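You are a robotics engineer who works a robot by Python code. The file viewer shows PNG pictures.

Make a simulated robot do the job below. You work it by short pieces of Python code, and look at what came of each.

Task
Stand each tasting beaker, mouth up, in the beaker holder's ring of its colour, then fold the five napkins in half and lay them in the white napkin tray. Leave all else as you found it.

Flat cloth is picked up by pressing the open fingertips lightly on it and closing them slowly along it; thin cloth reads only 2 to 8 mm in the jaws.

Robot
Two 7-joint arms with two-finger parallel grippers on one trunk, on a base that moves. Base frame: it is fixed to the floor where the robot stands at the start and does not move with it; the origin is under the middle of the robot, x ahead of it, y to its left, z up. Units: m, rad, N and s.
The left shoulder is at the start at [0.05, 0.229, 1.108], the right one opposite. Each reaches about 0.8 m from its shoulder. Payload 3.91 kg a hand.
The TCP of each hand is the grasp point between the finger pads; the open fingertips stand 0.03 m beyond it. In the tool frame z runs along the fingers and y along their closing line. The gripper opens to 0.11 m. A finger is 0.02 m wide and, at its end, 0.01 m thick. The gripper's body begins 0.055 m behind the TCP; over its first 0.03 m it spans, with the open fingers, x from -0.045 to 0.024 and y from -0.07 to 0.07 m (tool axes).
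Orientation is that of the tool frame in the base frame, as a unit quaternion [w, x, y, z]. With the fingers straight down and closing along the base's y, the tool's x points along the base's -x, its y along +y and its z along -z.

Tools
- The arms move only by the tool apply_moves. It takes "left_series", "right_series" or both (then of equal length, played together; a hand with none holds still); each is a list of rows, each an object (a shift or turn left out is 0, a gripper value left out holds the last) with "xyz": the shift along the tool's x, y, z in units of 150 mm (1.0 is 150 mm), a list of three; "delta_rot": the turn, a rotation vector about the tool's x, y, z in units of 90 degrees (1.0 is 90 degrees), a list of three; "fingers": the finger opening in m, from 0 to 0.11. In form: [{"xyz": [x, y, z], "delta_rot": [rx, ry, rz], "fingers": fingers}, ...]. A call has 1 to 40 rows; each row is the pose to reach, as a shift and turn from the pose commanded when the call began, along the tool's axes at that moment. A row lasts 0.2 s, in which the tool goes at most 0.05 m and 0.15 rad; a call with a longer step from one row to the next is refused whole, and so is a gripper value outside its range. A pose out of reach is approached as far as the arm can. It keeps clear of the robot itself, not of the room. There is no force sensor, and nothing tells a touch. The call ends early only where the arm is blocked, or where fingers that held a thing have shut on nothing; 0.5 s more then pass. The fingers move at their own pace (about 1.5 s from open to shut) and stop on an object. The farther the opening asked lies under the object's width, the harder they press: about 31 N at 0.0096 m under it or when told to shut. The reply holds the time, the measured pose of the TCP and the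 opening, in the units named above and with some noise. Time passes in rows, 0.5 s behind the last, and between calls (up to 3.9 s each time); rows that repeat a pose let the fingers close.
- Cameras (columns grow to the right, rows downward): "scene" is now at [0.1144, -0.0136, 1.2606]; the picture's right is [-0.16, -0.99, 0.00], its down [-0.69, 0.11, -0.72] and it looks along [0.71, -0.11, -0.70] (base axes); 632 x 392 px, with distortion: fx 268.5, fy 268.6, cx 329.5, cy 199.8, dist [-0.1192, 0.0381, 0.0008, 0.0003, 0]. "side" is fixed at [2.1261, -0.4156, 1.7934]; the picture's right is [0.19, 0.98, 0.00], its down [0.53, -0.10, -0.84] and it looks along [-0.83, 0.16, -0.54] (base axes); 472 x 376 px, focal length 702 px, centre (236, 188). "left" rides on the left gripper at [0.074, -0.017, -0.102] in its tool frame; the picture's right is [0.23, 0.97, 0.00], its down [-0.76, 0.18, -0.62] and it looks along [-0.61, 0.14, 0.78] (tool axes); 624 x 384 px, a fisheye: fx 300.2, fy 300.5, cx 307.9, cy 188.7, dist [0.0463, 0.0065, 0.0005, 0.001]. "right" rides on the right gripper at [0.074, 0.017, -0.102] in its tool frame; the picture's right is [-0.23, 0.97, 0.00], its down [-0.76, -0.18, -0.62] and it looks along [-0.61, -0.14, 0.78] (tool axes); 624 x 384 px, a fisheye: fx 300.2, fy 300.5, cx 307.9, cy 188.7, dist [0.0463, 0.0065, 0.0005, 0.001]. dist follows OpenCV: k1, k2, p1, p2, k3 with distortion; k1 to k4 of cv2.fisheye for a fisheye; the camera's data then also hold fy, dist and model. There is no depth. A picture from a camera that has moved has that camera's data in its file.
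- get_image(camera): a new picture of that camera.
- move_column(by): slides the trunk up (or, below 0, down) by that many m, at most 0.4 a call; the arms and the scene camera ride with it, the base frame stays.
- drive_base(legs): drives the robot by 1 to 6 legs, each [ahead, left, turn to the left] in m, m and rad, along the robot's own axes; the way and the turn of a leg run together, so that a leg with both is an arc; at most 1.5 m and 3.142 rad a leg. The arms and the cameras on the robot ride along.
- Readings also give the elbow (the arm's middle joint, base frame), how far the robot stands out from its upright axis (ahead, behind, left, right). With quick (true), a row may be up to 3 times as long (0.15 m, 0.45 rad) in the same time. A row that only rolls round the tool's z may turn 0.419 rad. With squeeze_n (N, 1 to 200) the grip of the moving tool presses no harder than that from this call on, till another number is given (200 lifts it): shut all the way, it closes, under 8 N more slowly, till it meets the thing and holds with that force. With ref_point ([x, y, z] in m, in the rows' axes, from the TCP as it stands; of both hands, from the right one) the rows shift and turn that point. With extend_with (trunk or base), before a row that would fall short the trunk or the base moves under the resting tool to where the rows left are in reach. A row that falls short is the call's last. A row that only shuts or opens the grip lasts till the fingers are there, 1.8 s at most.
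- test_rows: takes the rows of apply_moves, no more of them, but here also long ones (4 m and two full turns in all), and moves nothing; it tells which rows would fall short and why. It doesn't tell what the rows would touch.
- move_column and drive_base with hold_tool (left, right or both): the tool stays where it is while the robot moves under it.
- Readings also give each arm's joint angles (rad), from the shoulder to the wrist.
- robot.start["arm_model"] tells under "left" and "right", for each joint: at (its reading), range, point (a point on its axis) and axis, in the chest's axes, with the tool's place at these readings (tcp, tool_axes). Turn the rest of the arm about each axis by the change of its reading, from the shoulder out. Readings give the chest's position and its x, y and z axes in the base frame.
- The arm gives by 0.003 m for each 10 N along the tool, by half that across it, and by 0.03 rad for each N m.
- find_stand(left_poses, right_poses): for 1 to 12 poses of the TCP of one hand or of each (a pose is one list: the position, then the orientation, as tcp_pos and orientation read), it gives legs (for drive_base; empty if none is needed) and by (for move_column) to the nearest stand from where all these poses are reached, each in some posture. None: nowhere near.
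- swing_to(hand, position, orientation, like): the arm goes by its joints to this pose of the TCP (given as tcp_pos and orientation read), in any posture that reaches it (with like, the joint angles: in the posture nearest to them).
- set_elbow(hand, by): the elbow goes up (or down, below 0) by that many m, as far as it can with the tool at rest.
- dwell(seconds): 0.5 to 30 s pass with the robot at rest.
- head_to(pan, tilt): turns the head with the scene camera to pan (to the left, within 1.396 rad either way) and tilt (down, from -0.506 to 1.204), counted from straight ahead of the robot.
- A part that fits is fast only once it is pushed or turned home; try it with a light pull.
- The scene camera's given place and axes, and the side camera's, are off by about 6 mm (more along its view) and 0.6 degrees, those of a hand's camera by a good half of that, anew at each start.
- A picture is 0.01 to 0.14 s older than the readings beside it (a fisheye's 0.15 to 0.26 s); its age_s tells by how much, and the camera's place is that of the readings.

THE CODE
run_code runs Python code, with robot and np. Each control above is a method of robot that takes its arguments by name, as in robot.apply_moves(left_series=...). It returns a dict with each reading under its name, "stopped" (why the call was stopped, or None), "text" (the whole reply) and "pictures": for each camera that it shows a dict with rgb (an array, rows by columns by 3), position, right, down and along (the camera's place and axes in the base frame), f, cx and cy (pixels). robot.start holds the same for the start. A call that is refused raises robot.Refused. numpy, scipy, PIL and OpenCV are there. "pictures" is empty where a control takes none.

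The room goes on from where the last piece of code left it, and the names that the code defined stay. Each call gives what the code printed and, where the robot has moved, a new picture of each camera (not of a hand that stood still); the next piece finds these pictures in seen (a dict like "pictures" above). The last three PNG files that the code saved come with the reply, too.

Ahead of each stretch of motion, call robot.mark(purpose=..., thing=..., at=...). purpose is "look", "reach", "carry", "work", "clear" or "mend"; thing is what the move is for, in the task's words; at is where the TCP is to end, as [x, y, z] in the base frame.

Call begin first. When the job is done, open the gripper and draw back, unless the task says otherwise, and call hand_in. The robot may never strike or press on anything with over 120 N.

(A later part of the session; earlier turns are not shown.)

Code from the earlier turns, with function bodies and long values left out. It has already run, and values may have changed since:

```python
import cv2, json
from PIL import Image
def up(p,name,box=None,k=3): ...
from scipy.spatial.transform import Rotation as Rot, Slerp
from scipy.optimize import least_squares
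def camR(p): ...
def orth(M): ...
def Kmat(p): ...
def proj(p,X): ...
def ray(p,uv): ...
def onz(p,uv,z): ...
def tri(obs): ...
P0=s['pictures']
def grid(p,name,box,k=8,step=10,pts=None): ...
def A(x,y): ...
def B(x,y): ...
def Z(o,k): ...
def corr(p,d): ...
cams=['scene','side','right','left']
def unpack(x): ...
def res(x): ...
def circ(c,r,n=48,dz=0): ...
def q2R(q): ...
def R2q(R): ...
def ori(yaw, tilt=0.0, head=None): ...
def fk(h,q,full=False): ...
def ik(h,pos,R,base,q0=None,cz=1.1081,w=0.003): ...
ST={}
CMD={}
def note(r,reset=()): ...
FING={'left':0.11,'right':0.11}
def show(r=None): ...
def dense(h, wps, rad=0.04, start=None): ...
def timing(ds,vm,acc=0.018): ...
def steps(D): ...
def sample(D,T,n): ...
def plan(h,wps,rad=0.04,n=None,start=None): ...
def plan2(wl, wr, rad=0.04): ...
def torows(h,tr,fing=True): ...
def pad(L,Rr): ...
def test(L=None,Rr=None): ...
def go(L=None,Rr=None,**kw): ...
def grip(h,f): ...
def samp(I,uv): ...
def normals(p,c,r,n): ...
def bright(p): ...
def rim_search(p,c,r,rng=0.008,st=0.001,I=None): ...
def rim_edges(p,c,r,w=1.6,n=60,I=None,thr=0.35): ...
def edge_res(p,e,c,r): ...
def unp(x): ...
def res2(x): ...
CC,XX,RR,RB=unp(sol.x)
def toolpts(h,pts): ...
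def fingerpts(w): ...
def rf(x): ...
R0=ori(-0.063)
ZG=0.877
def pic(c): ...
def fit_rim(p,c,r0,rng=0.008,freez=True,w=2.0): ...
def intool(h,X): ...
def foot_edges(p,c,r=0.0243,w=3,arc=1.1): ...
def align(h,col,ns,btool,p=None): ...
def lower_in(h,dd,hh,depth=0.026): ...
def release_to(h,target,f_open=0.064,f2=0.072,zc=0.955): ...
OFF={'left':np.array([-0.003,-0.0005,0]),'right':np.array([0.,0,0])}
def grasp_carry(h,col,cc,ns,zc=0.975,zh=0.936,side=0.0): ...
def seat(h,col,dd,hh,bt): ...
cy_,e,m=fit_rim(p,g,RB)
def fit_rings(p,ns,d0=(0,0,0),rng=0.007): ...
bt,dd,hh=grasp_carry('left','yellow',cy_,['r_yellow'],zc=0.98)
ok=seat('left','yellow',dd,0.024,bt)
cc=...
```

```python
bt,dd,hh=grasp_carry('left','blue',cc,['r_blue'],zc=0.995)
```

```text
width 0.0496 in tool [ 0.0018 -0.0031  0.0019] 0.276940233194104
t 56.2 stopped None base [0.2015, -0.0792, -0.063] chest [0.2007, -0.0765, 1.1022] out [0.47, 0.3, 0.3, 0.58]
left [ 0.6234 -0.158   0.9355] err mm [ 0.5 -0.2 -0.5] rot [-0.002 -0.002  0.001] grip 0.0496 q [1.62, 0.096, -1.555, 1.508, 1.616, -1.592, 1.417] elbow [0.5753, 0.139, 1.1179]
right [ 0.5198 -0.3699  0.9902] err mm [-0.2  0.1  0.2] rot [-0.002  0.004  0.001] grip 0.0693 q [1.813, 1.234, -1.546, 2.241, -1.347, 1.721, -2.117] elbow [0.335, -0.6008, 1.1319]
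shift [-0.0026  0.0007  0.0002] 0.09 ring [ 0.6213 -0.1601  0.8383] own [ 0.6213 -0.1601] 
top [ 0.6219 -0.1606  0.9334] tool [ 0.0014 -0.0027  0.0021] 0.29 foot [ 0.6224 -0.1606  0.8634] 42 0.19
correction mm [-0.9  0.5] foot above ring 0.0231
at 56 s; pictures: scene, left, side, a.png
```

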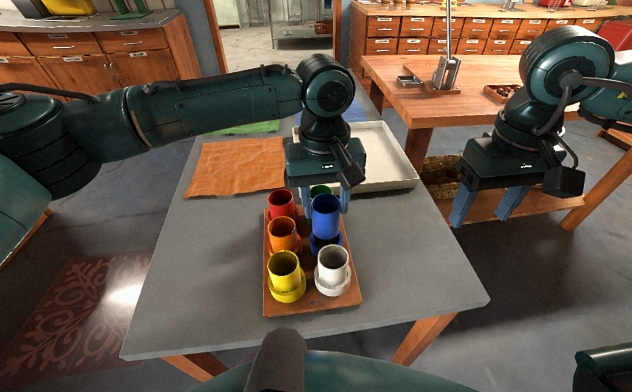

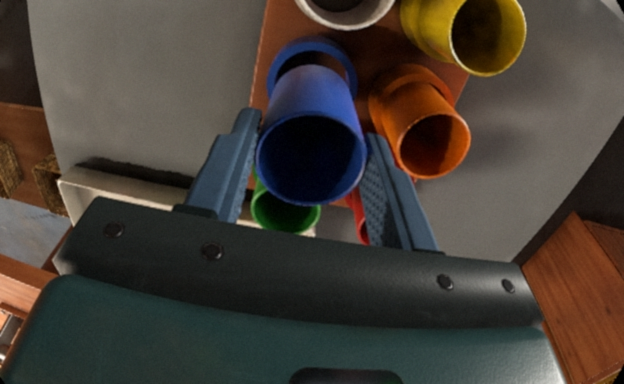

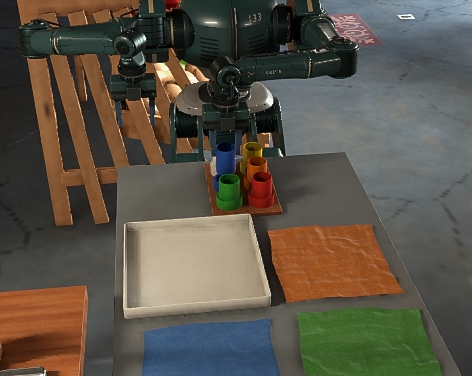

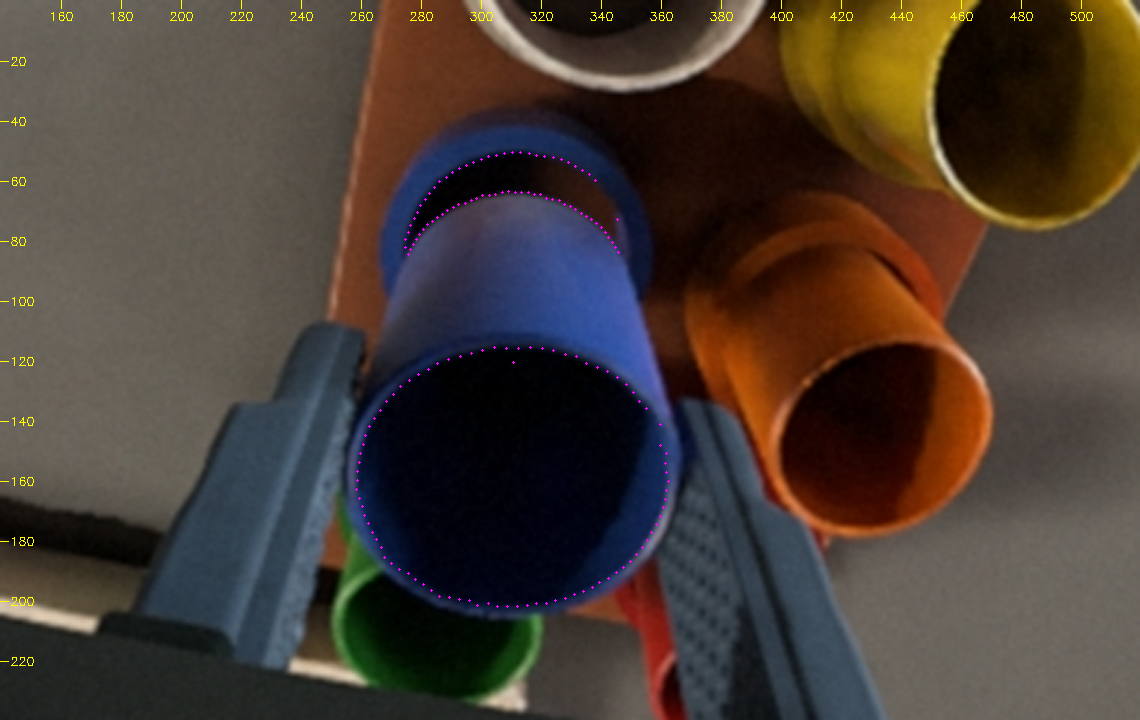

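```python
ok=seat('left','blue',dd,0.0235,bt); print(ok)
# plan the stand for the napkins
TO=np.array([0.4874,0.2085,0]); UU=np.array([np.cos(-0.063),np.sin(-0.063),0]); VV=np.array([np.sin(-0.063),-np.cos(-0.063),0]); HD=-0.063-np.pi/2
def W(u,v,z): return TO+u*UU+v*VV+np.array([0,0,z])
def UV(X): X=np.array(X); return np.stack([(X-TO)@UU,(X-TO)@VV,X[...,2]],-1)
for d in(0.2,):
    b=(*W(0.47,-d,0)[:2],HD)
    for h,sg in(('left',1),('right',-1)):
        q=np.array(ST[h+'_joint angles'])+[0,0,0,0,0,0,-1.5*sg]
        for v,z,t in((0.157,0.83,0),(0.157,0.97,0),(0.35,0.99,0.4),(0.53,0.93,0.8),(0.56,0.93,0.9),(0.41,0.84,0.8),(0.41,0.83,0)):
            q,e=ik(h,W(0.47+sg*0.09,v,z),ori(HD-np.pi/2,t,HD),b,q); print(d,h,v,z,t,q.round(2),round(e,4))
```

```text
t 57.8 stopped None base [0.2015, -0.0792, -0.063] chest [0.2007, -0.0765, 1.1022] out [0.47, 0.3, 0.3, 0.58]
left [ 0.6222 -0.1571  0.8886] err mm [0.1 0.1 0.6] rot [-0.002 -0.002  0.001] grip 0.0496 q [1.539, 0.099, -1.607, 1.517, 1.539, -1.527, 1.421] elbow [0.576, 0.14, 1.0919]
right [ 0.5198 -0.3699  0.9903] err mm [-0.2  0.1  0.3] rot [-0.002  0.004  0.001] grip 0.0693 q [1.813, 1.234, -1.546, 2.241, -1.347, 1.721, -2.117] elbow [0.335, -0.6008, 1.1319]
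top [ 0.6207 -0.1597  0.8867] slip 0.000657624062288628
True
0.2 left 0.157 0.83 0 [ 1.45  0.58 -1.74  2.06  1.37 -1.41 -0.07] 0.0001
0.2 left 0.157 0.97 0 [ 1.69  0.6  -1.52  2.09  1.72 -1.62 -0.07] 0.0
0.2 left 0.35 0.99 0.4 [ 1.74  0.48 -1.62  1.61  1.36 -1.43 -0.42] 0.0
0.2 left 0.53 0.93 0.8 [ 1.57  0.2  -1.75  0.93  1.02 -0.89 -0.56] 0.0001
0.2 left 0.56 0.93 0.9 [ 1.54  0.13 -1.76  0.76  0.96 -0.76 -0.57] 0.0
0.2 left 0.41 0.84 0.8 [ 1.43  0.43 -1.81  1.54  0.6  -1.06 -0.08] 0.0001
0.2 left 0.41 0.83 0 [ 1.36  0.12 -1.41  0.74  1.33 -1.5  -0.96] 0.0002
0.2 right 0.157 0.83 0 [ 1.42  0.59 -1.71  2.06 -1.79  1.43 -0.07] 0.0001
0.2 right 0.157 0.97 0 [ 1.67  0.6  -1.49  2.09 -1.44  1.64 -0.07] 0.0
0.2 right 0.35 0.99 0.4 [ 1.72  0.48 -1.6   1.61 -1.8   1.44 -0.42] 0.0
0.2 right 0.53 0.93 0.8 [ 1.56  0.2  -1.73  0.93 -2.14  0.89 -0.57] 0.0001
0.2 right 0.56 0.93 0.9 [ 1.53  0.13 -1.74  0.76 -2.2   0.77 -0.58] 0.0
0.2 right 0.41 0.84 0.8 [ 1.42  0.44 -1.79  1.54 -2.55  1.06 -0.09] 0.0001
0.2 right 0.41 0.83 0 [ 1.35  0.12 -1.4   0.74 -1.83  1.51 -0.96] 0.0002
at 58 s; pictures: scene, left, side, a.png
```

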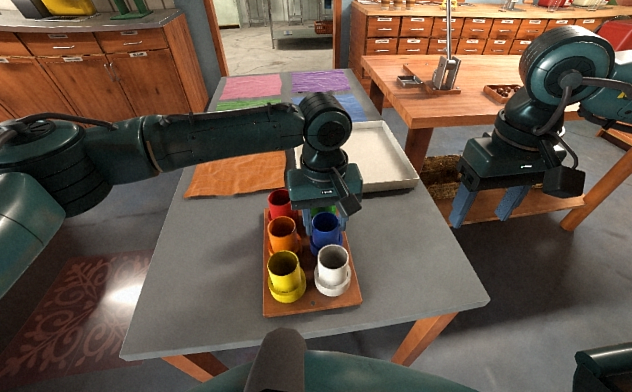

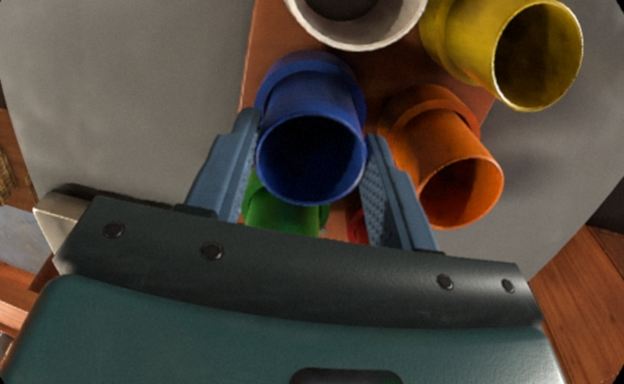

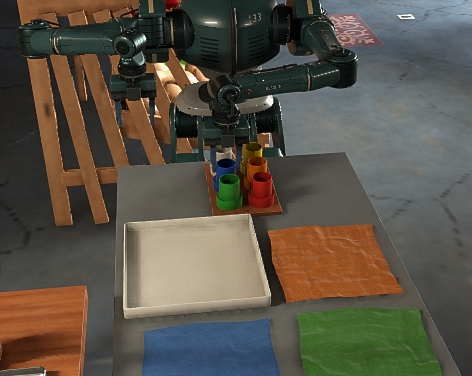

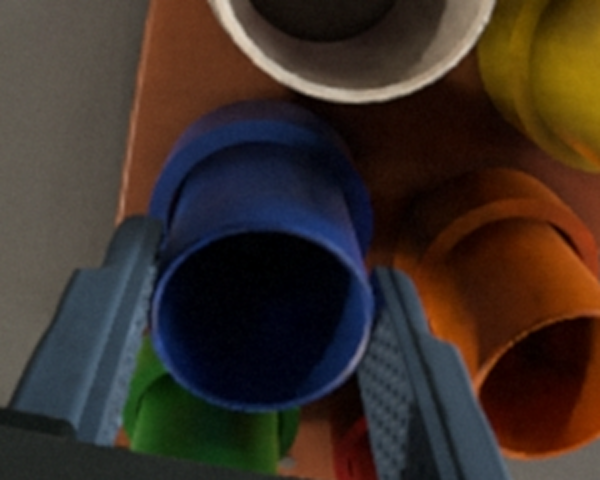

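```python
p0=np.array(ST['left_tcp_pos']); p0[:2]=CMD['left'][0][:2]
park=np.array([0.575,0.13,0.98])
robot.mark(purpose='clear',thing='blue tasting beaker',at=park.tolist())
go([(p0,R0,0.06)])
go(plan('left',[([p0[0],p0[1],0.965],None,0.06),(park,ori(-0.063-np.pi/2),0.07)],rad=0.035)); show()
def leg_end(b,legs):
    x,y,t=b
    for a,l,w in legs:
        for i in range(200):
            tm=t+w/400; x+=(a*np.cos(tm)-l*np.sin(tm))/200; y+=(a*np.sin(tm)+l*np.cos(tm))/200; t+=w/200
    return np.array([x,y,t])
def basepose():
    c=ST['chest position']; a=ST['chest axes'][0]; return np.array([c[0],c[1],np.arctan2(a[1],a[0])])
b=basepose(); print(b,UV([*b[:2],0]),ST['chest axes'])
legs=[[-0.02,0.30,0],[0,0.29*np.pi/2,-np.pi/2],[0,0.47,0]]
for k in(1,2,3):
    e=leg_end(b,legs[:k]); print(e,UV([*e[:2],0]))
```

```text
t 62.1 stopped None base [0.2015, -0.0792, -0.063] chest [0.201, -0.0767, 1.1035] out [0.42, 0.3, 0.55, 0.58]
left [0.5757 0.1299 0.9807] err mm [ 0.7 -0.1  0.7] rot [-0.001  0.001 -0.004] grip 0.0685 q [1.611, 1.058, -1.374, 2.178, 1.723, -1.749, -0.436] elbow [0.4509, 0.398, 1.114]
right [ 0.5199 -0.3701  0.9901] err mm [-0.1 -0.1  0.1] rot [-0.002  0.004  0.001] grip 0.0693 q [1.833, 1.234, -1.573, 2.243, -1.347, 1.712, -2.119] elbow [0.334, -0.6011, 1.135]
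[ 0.201  -0.0767 -0.0642] [-0.2679  0.3027  0.    ] [[0.9979, -0.0642, -0.0001], [0.0642, 0.9979, 0.0002], [0.0001, -0.0002, 1.0]]
[ 0.2003  0.224  -0.0642] [-0.2875  0.0026  0.    ]
[ 0.5083  0.4947 -1.635 ] [ 0.0029 -0.287   0.    ]
[ 0.9774  0.4646 -1.635 ] [ 0.4729 -0.2864  0.    ]
at 62 s; pictures: scene, left, side
```

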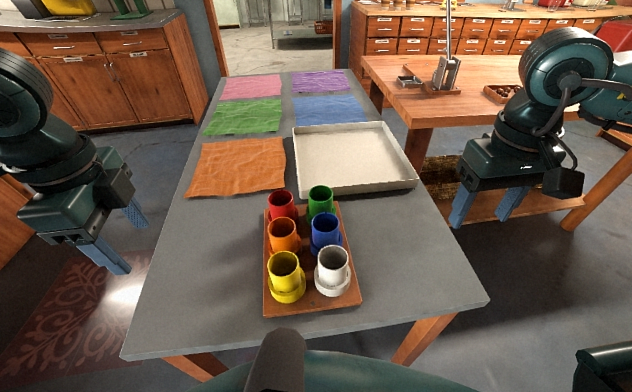

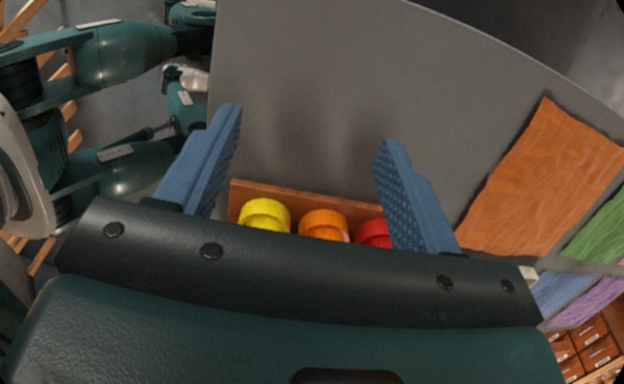

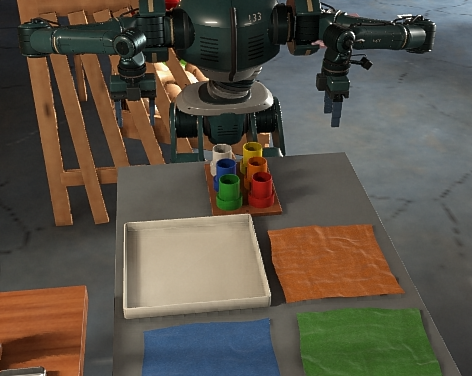

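```python
p=corr(dict(seen['left']),CC['left']); PL=p
im=(np.clip((p['rgb']/255.)**0.7,0,1)*255).astype(np.uint8)
b=basepose(); Rb=Rot.from_rotvec([0,0,b[2]])
def onplane_y(p,uv,y):
    o=Rb.inv().apply(p['position']-[b[0],b[1],0]); d=Rb.inv().apply(ray(p,uv)); t=(y-o[1])/d[:,1]; return o+d*t[:,None]
print('pelvis',onplane_y(p,[(55,220),(50,180),(68,150)],0.0))
print('left thigh',onplane_y(p,[(100,25),(150,24),(172,45),(208,40)],0.14))
print('right thigh',onplane_y(p,[(110,145),(150,140),(180,150)],-0.14))
grid({'rgb':im},'a.png',(0,0,260,280),4,20)
PS=corr(dict(seen['scene']),CC['scene'])
grid(PS,'b.png',(170,55,440,215),5,10)
```

```text
pelvis [[ 0.0635  0.      0.8675]
 [ 0.0012  0.      0.7973]
 [-0.0201  0.      0.7172]]
left thigh [[-0.1602  0.14    0.3821]
 [-0.0412  0.14    0.3293]
 [ 0.0991  0.14    0.5068]
 [ 0.1501  0.14    0.4274]]
right thigh [[-0.087  -0.14    0.4937]
 [ 0.007  -0.14    0.44  ]
 [ 0.1021 -0.14    0.4609]]
at 62 s; pictures: a.png, b.png
```

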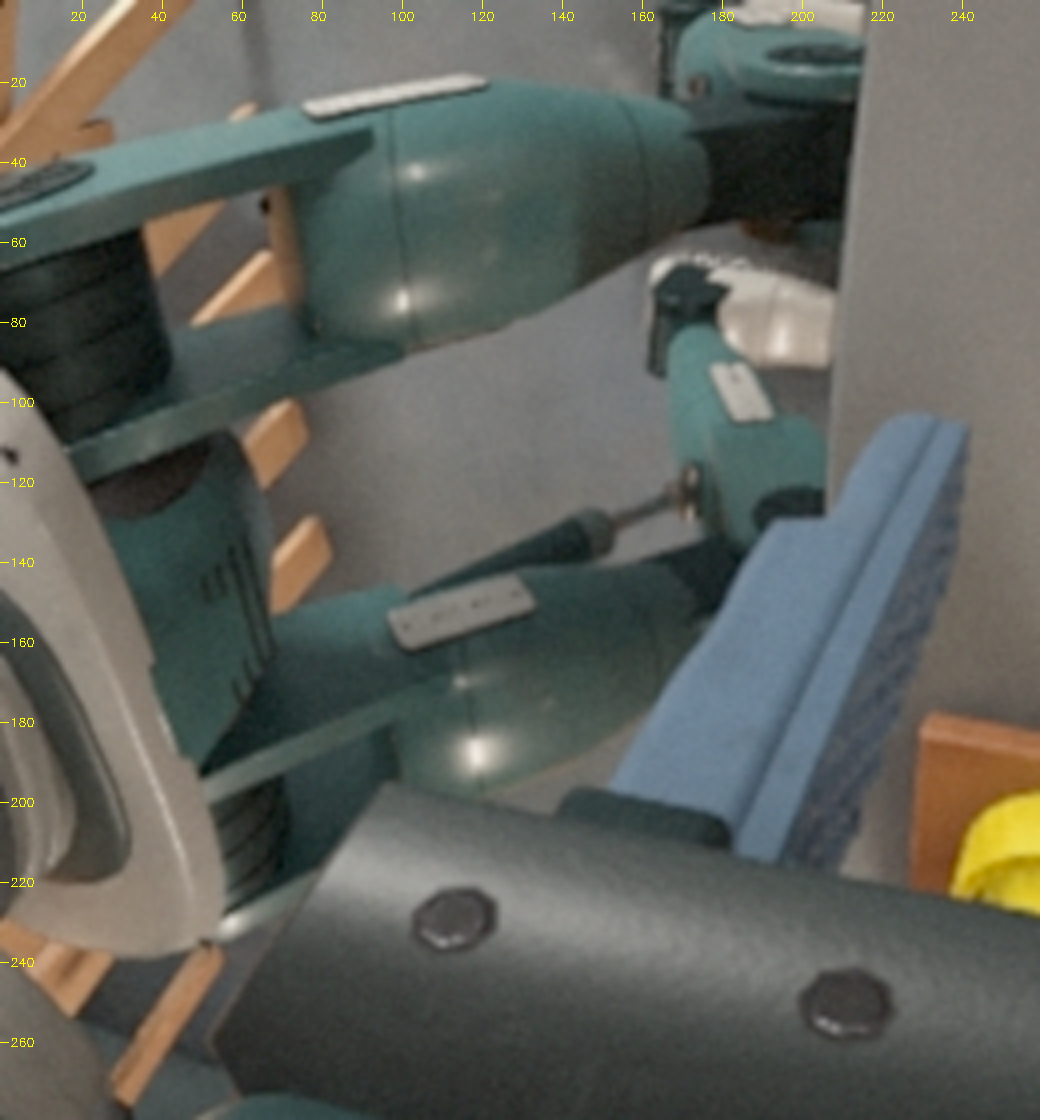

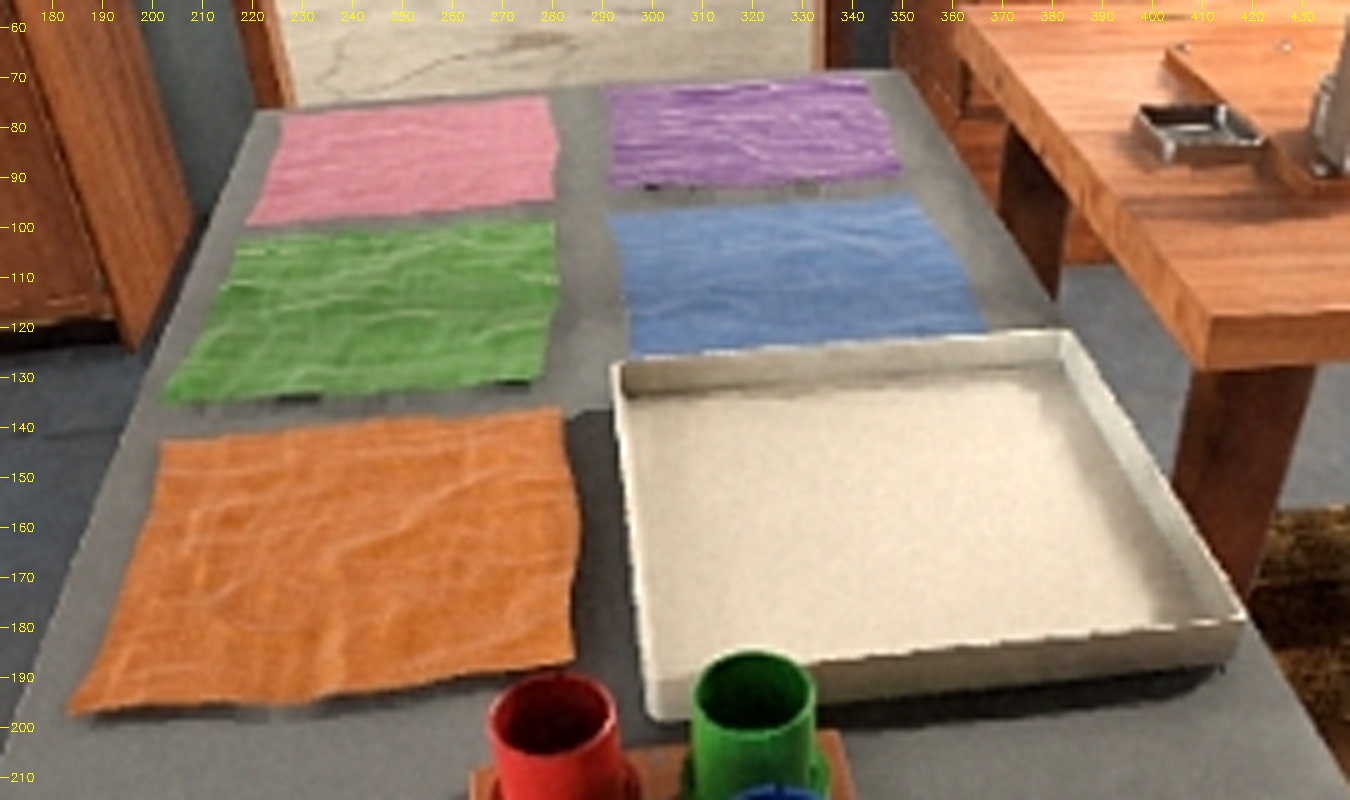

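```python
legs=[[-0.02,0.30,0],[0,0.29*np.pi/2,-np.pi/2],[0,0.32,0],[0.10,0.15,0]]
e=leg_end(basepose(),legs); print(e,UV([*e[:2],0]))
robot.mark(purpose='reach',thing='orange napkin',at=W(0.68,0.2,0.98).tolist())
r=note(robot.drive_base(legs=legs),('left','right')); show(); b=basepose(); print(b,UV([*b[:2],0]))
```

```text
[ 0.9709  0.3648 -1.635 ] [ 0.4727 -0.1864  0.    ]
t 74.1 stopped None base [0.9675, 0.3494, -1.656] chest [0.9637, 0.35, 1.1035] out [0.42, 0.3, 0.55, 0.58]
left [ 1.1627 -0.0286  0.9798] err mm [0. 0. 0.] rot [0. 0. 0.] grip 0.0685 q [1.609, 1.058, -1.374, 2.18, 1.721, -1.749, -0.433] elbow [1.4329, 0.091, 1.114]
right [0.664  0.0368 0.9905] err mm [0. 0. 0.] rot [0. 0. 0.] grip 0.0693 q [1.833, 1.236, -1.571, 2.243, -1.347, 1.71, -2.121] elbow [0.436, 0.2269, 1.135]
[ 0.9637  0.35   -1.6547] [ 0.4664 -0.1712  0.    ]
at 74 s; pictures: scene, right, left, side
```

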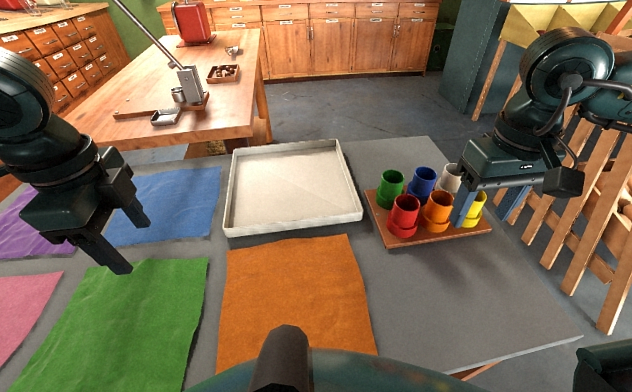

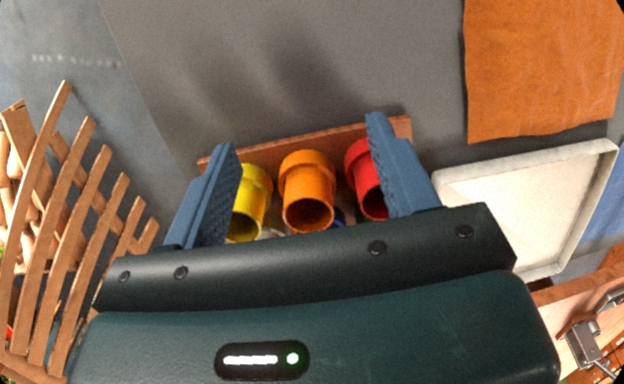

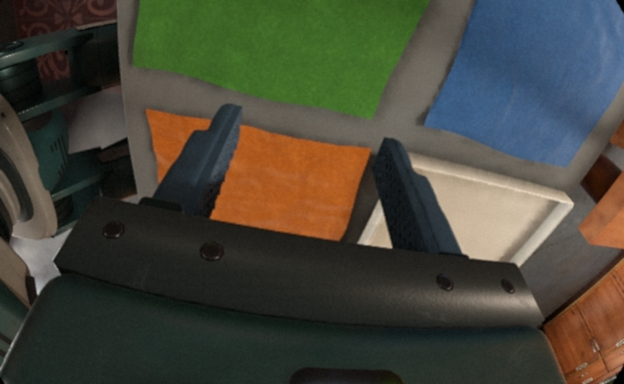

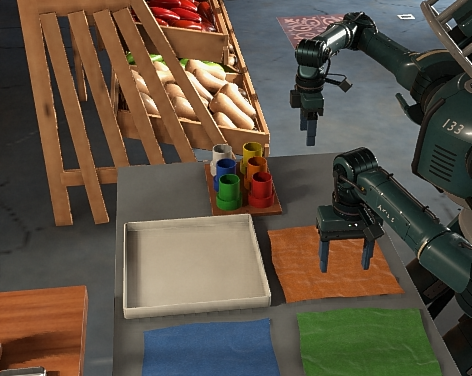

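```python
def ortho(p,u0,u1,v0,v1,z=0.803,res=0.0005,marks=None,label=True):
    # as the robot sees it: u grows to the left, v upward
    us=np.arange(u1,u0,-res); vs=np.arange(v1,v0,-res); U,V=np.meshgrid(us,vs)
    X=TO+U[...,None]*UU+V[...,None]*VV+[0,0,z]; X=X.reshape(-1,3)
    uv=proj(p,X).reshape(*U.shape,2).astype(np.float32)
    front=((X-p['position'])@p['along']/np.linalg.norm(X-p['position'],axis=1)>0.3).reshape(U.shape); uv[~front]=-10
    im=cv2.remap(np.ascontiguousarray(p['rgb']),uv[...,0],uv[...,1],cv2.INTER_CUBIC)
    if label:
        ov=im.copy()
        for u in np.arange(np.ceil(u0/0.05)*0.05,u1,0.05):
            x=int((u1-u)/res); cv2.line(ov,(x,0),(x,im.shape[0]),(0,255,255),1); cv2.putText(im,'%.2f'%u,(x+2,12),0,0.4,(255,255,0),1); cv2.putText(ov,'%.2f'%u,(x+2,12),0,0.4,(255,255,0),1)
        for v in np.arange(np.ceil(v0/0.05)*0.05,v1,0.05):
            y=int((v1-v)/res); cv2.line(ov,(0,y),(im.shape[1],y),(0,255,255),1); cv2.putText(im,'%.2f'%v,(2,y-2),0,0.4,(255,255,0),1); cv2.putText(ov,'%.2f'%v,(2,y-2),0,0.4,(255,255,0),1)
        im=cv2.addWeighted(im,0.75,ov,0.25,0)
    if marks is not None:
        for u,v in marks: cv2.circle(im,(int((u1-u)/res),int((v1-v)/res)),3,(255,0,255),-1)
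    return im
def cam(c): return corr(dict(seen[c]),CC[c])
def save(name,*ims): Image.fromarray(np.hstack(ims)).save(name)
P2={c:cam(c) for c in cams}
save('a.png',*[ortho(P2[c],0.28,0.66,-0.02,0.66,res=0.0008) for c in('scene','left','right')])
save('b.png',ortho(corr(P0['side'],CC['side']),0.28,0.66,-0.02,0.66,res=0.0008),ortho(PS,0.28,0.66,-0.02,0.66,res=0.0008))
save('c.png',ortho(P2['scene'],0.0,1.3,-0.05,0.68,res=0.001))
```

```text
at 74 s; pictures: a.png, b.png, c.png
```

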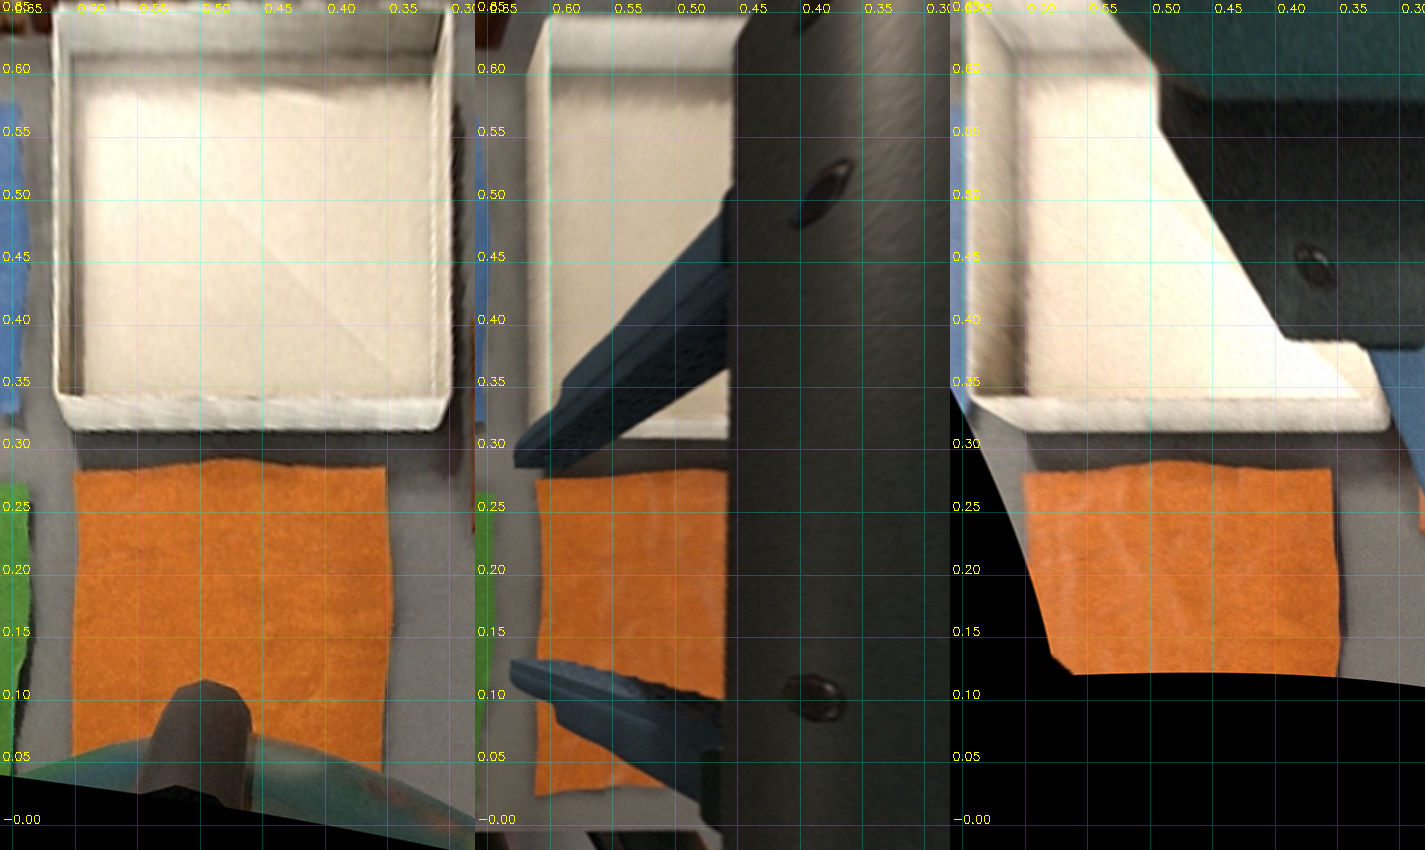

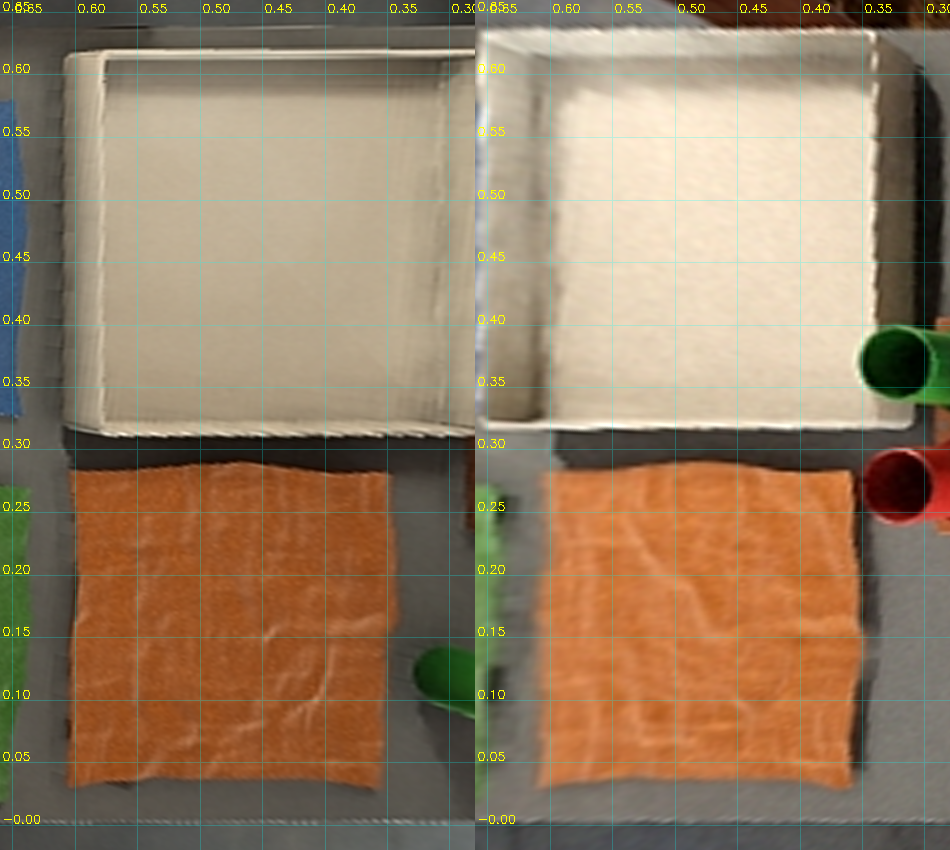

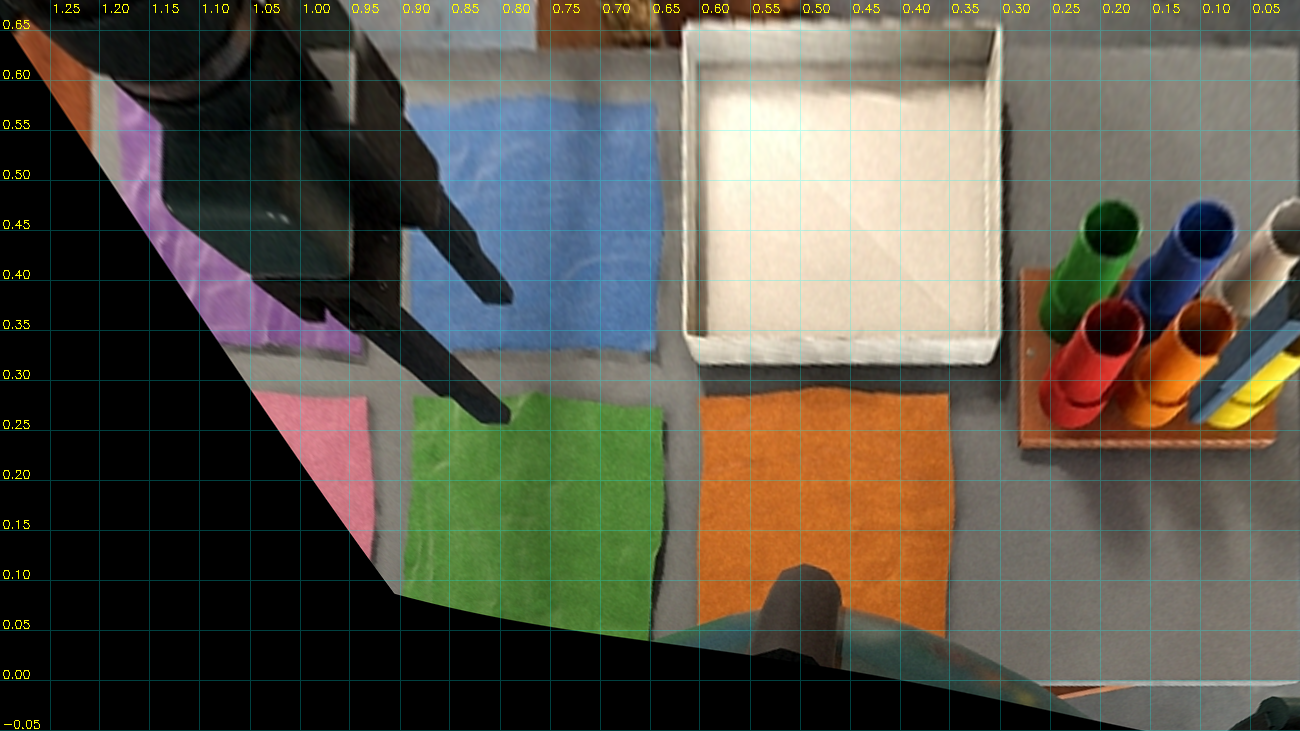

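```python
def RN(t=0.,yaw=0.): return ori(HD-np.pi/2+yaw,t,HD+yaw)
uL,uR=0.574,0.381; vL,vR=0.156,0.160
L,Rr=plan2([(W(uL+0.005,vL,0.90),RN(),0.06),(W(uL,vL,0.846),RN(),0.06,0.025)],[(W(uR-0.005,vR,0.905),RN(),0.06),(W(uR,vR,0.85),RN(),0.06,0.025)],rad=0.04)
r=test(L,Rr)
if 'every row' in r['text']:
    robot.mark(purpose='reach',thing='orange napkin',at=W(uL,vL,0.83).tolist())
    go(L,Rr); show()
```

```text
16 rows: every row is in reach
t 77.9 stopped None base [0.9678, 0.3492, -1.656] chest [0.9639, 0.3499, 1.1034] out [0.39, 0.3, 0.47, 0.43]
left [1.0507 0.0165 0.8454] err mm [ 0.3 -0.2 -0.6] rot [0.    0.002 0.001] grip 0.0594 q [1.361, 0.7, -1.606, 2.227, 1.34, -1.532, -0.016] elbow [1.351, 0.022, 1.0509]
right [0.8581 0.0243 0.8497] err mm [ 0.5 -0.5 -0.3] rot [-0.004  0.004  0.001] grip 0.0605 q [1.587, 0.539, -1.813, 2.145, -1.693, 1.368, 0.024] elbow [0.5659, 0.056, 1.103]
at 78 s; pictures: scene, right, left, side
```

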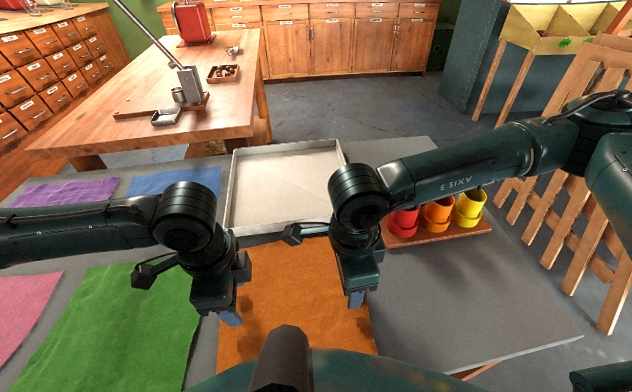

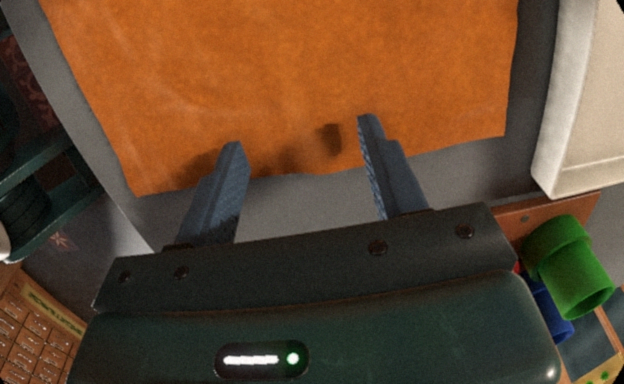

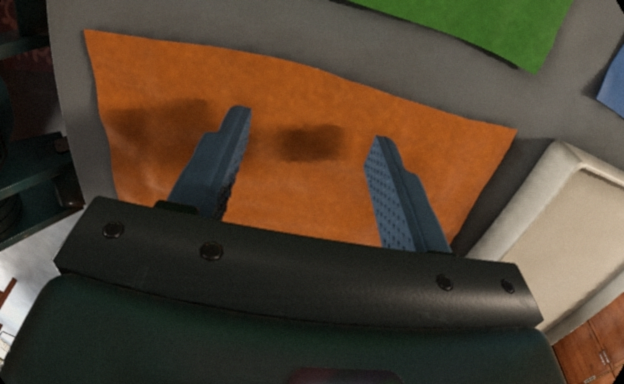

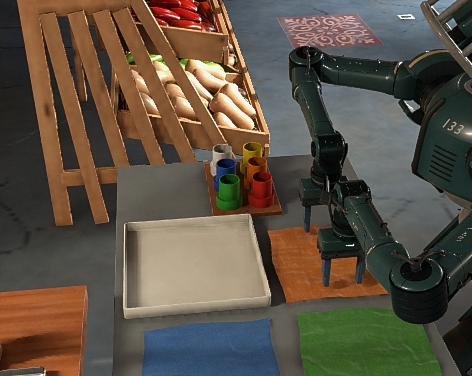

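```python
FC={'left':np.array([-0.0005,-0.0029,-0.003]),'right':np.array([0.003,-0.0005,0.004])}
def fc(h): return UV(toolpts(h,FC[h]+[0,0,0.03]))
print(fc('left'),fc('right'))
save('a.png',*[ortho(cam(c),0.32,0.64,0.0,0.32,marks=[fc(c)[:2]]) for c in('left','right')])
print(UV(onz(cam('left'),[(84,29.5),(517,129)],0.803)),UV(onz(cam('right'),[(135,197),(506,135)],0.803)))
```

```text
[0.5737 0.1533 0.8184] [0.3844 0.1601 0.8157]
[[0.6103 0.0213 0.803 ]
 [0.6087 0.2781 0.803 ]] [[0.3624 0.0266 0.803 ]
 [0.3584 0.2891 0.803 ]]
at 78 s; pictures: a.png
```

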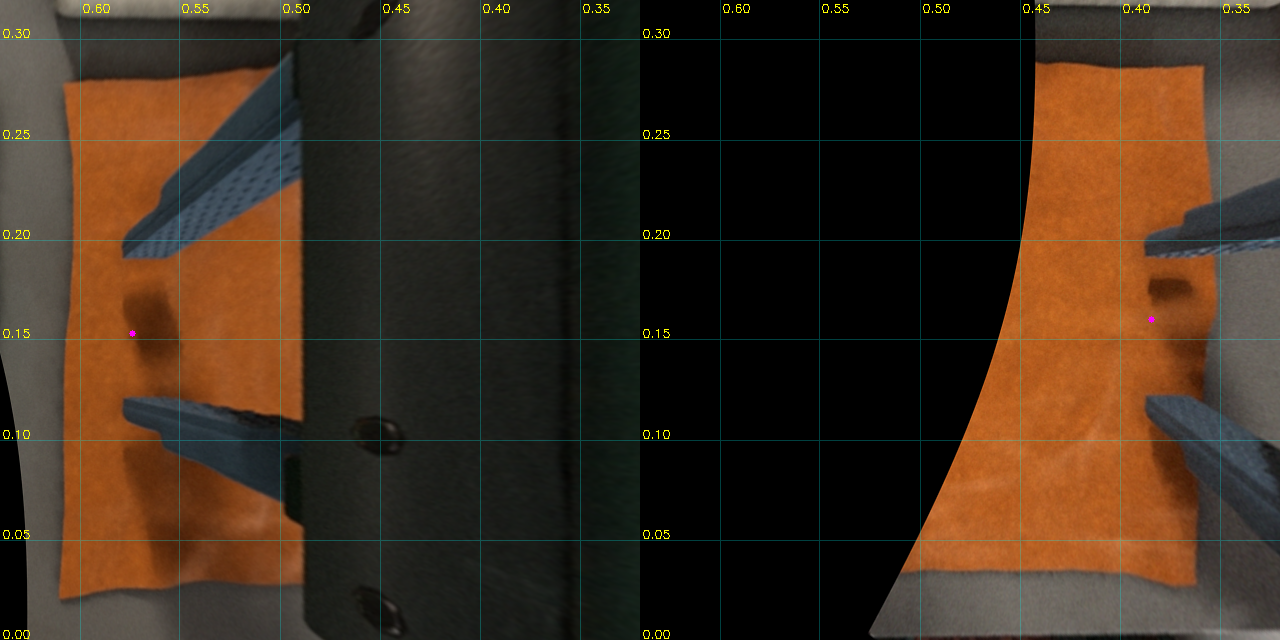

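```python
robot.mark(purpose='reach',thing='orange napkin',at=W(uL,vL,0.828).tolist())
L,Rr=plan2([(W(uL,vL,0.828),None,None,0.006)],[(W(uR,vR,0.833),None,None,0.006)])
go(L,Rr); show()
```

```text
t 79.1 stopped None base [0.9678, 0.3492, -1.656] chest [0.9639, 0.35, 1.1034] out [0.39, 0.3, 0.47, 0.43]
left [1.0509 0.0167 0.8281] err mm [0.5 0.  0.1] rot [0.    0.002 0.001] grip 0.0594 q [1.328, 0.698, -1.632, 2.211, 1.292, -1.508, -0.023] elbow [1.351, 0.024, 1.042]
right [0.8577 0.0239 0.8331] err mm [ 0.1 -0.9  0.1] rot [-0.004  0.004  0.001] grip 0.0605 q [1.553, 0.534, -1.84, 2.129, -1.738, 1.347, 0.024] elbow [0.5681, 0.0561, 1.093]
at 79 s; pictures: scene, right, left, side
```

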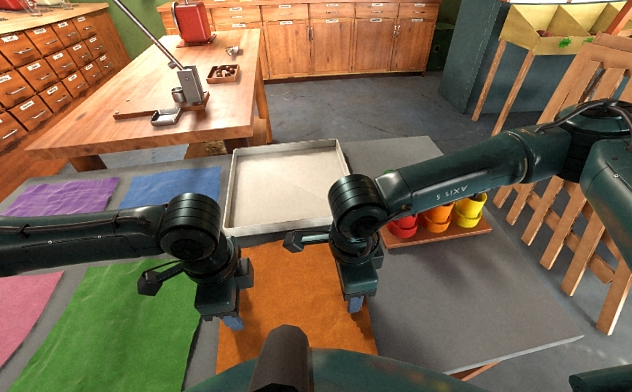

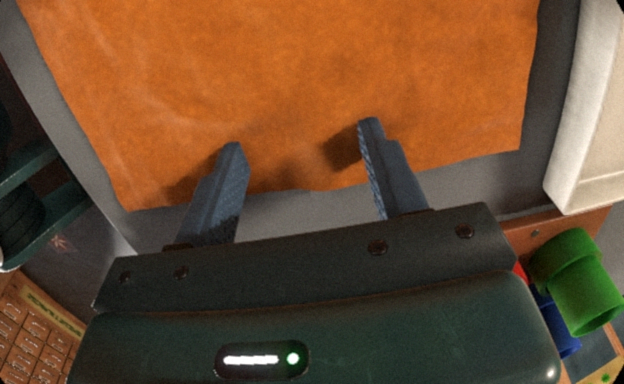

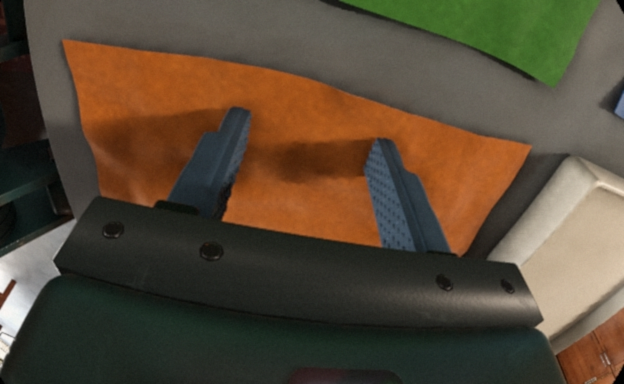

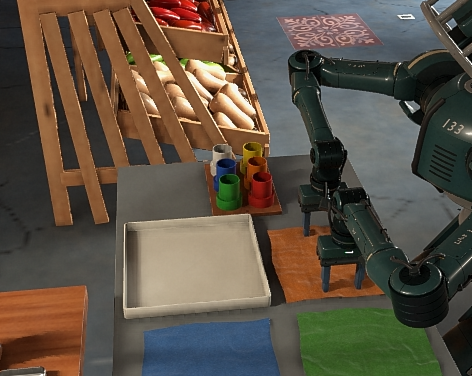

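```python
go([(W(uL,vL,0.8255),RN(),0.06)],[(W(uR,vR,0.8305),RN(),0.06)]); show()
```

```text
t 79.7 stopped None base [0.9678, 0.3492, -1.656] chest [0.9639, 0.3504, 1.1036] out [0.39, 0.3, 0.47, 0.43]
left [1.0508 0.0166 0.8279] err mm [ 0.4 -0.1  2.4] rot [0.    0.002 0.001] grip 0.0594 q [1.326, 0.698, -1.632, 2.21, 1.29, -1.506, -0.024] elbow [1.351, 0.024, 1.042]
right [0.8577 0.024  0.8327] err mm [ 0.1 -0.8  2.2] rot [-0.006  0.002  0.001] grip 0.0605 q [1.552, 0.534, -1.84, 2.129, -1.742, 1.347, 0.026] elbow [0.5681, 0.0561, 1.093]
at 80 s; pictures: scene, side
```

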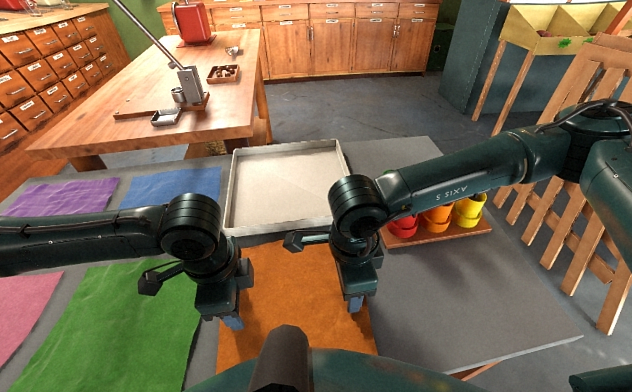

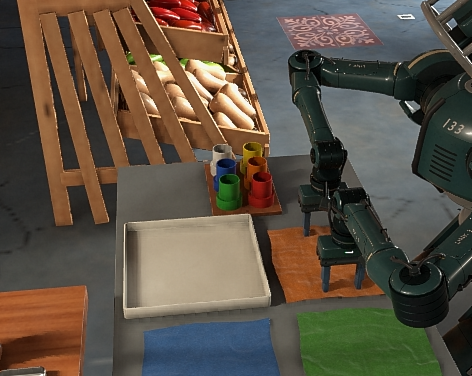

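```python
def close_slow(hs=('left','right'),sq=25):
    f0=max(FING[h] for h in hs); fs=list(np.arange(f0-0.008,0.008,-0.008))+[0.0]
    a={('L' if h=='left' else 'Rr'):[(CMD[h][0].copy(),CMD[h][1],float(f)) for f in fs] for h in hs}
    return go(**a,squeeze_n=sq)
robot.mark(purpose='work',thing='orange napkin',at=CMD['left'][0].tolist())
close_slow(); show()
```

```text
t 83.1 stopped None base [0.9678, 0.3492, -1.656] chest [0.964, 0.3504, 1.1034] out [0.39, 0.3, 0.47, 0.44]
left [1.0501 0.0163 0.828 ] err mm [-0.3 -0.4  2.5] rot [-0.006 -0.002 -0.001] grip 0.0021 q [1.326, 0.693, -1.632, 2.208, 1.286, -1.513, -0.017] elbow [1.349, 0.023, 1.042]
right [0.8579 0.0241 0.8327] err mm [ 0.3 -0.7  2.2] rot [-0.008 -0.004 -0.005] grip 0.0021 q [1.55, 0.538, -1.838, 2.133, -1.742, 1.344, 0.03] elbow [0.5672, 0.0561, 1.092]
at 83 s; pictures: scene, right, left, side
```

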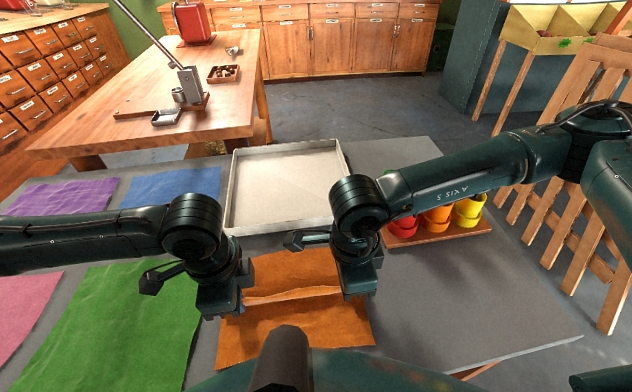

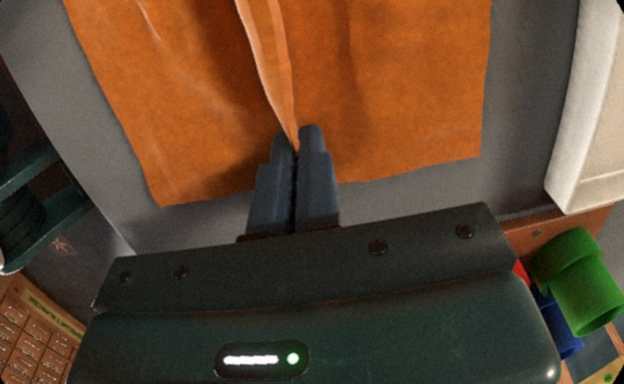

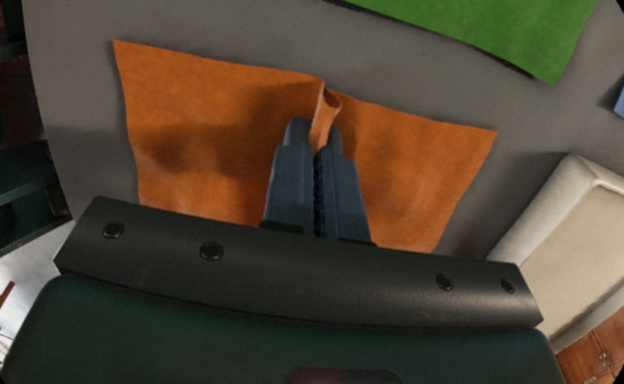

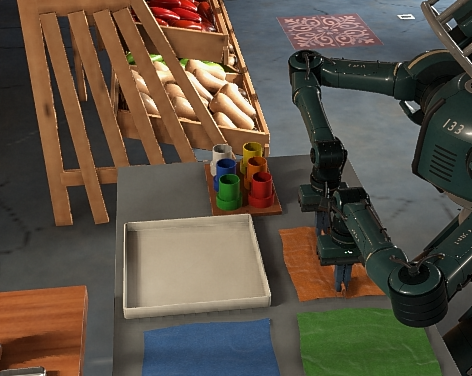

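```python
DZ={'left':0.828-0.83,'right':0.833-0.83}; DV={'left':-0.004,'right':0.0}
def tip(h,u,v,z,t=0.):
    # TCP that puts the fingertips at (u,v,z); table top is z=0.80
    R=RN(t); return W(u,v+DV[h],z+DZ[h])-R.apply([0,0,0.03]),R
def both(uc,half,pts,rad=0.03):
    wl=[];wr=[]
    for w in pts:
        w=list(w)+[None]*(5-len(w)); v,z,t,f,vm=w
        wl.append((*tip('left',uc+half,v,z,t),f,vm)); wr.append((*tip('right',uc-half,v,z,t),f,vm))
    return plan2(wl,wr,rad)
uc=(uL+uR)/2; half=(uL-uR)/2
L,Rr=both(uc,half,[(0.16,0.91,0,None,0.022),(0.19,0.955,0,None,0.022)])
robot.mark(purpose='work',thing='orange napkin',at=L[-1][0].tolist())
go(L,Rr); show()
up(seen['side'],'a.png',(230,140,430,330),4)
```

```text
t 85.4 stopped None base [0.9678, 0.3492, -1.656] chest [0.9638, 0.35, 1.1045] out [0.42, 0.3, 0.47, 0.43]
left [ 1.048  -0.0135  0.983 ] err mm [-0.6 -0.2  0. ] rot [-0.004 -0.006  0.003] grip 0.0021 q [1.618, 0.667, -1.381, 2.122, 1.716, -1.744, -0.075] elbow [1.342, 0.0119, 1.1201]
right [ 0.856  -0.0054  0.9881] err mm [ 0.3 -0.3  0.1] rot [-0.006 -0.002 -0.003] grip 0.0021 q [1.813, 0.555, -1.583, 2.037, -1.339, 1.58, -0.106] elbow [0.5631, 0.066, 1.17]
at 86 s; pictures: scene, right, left, side, a.png
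```

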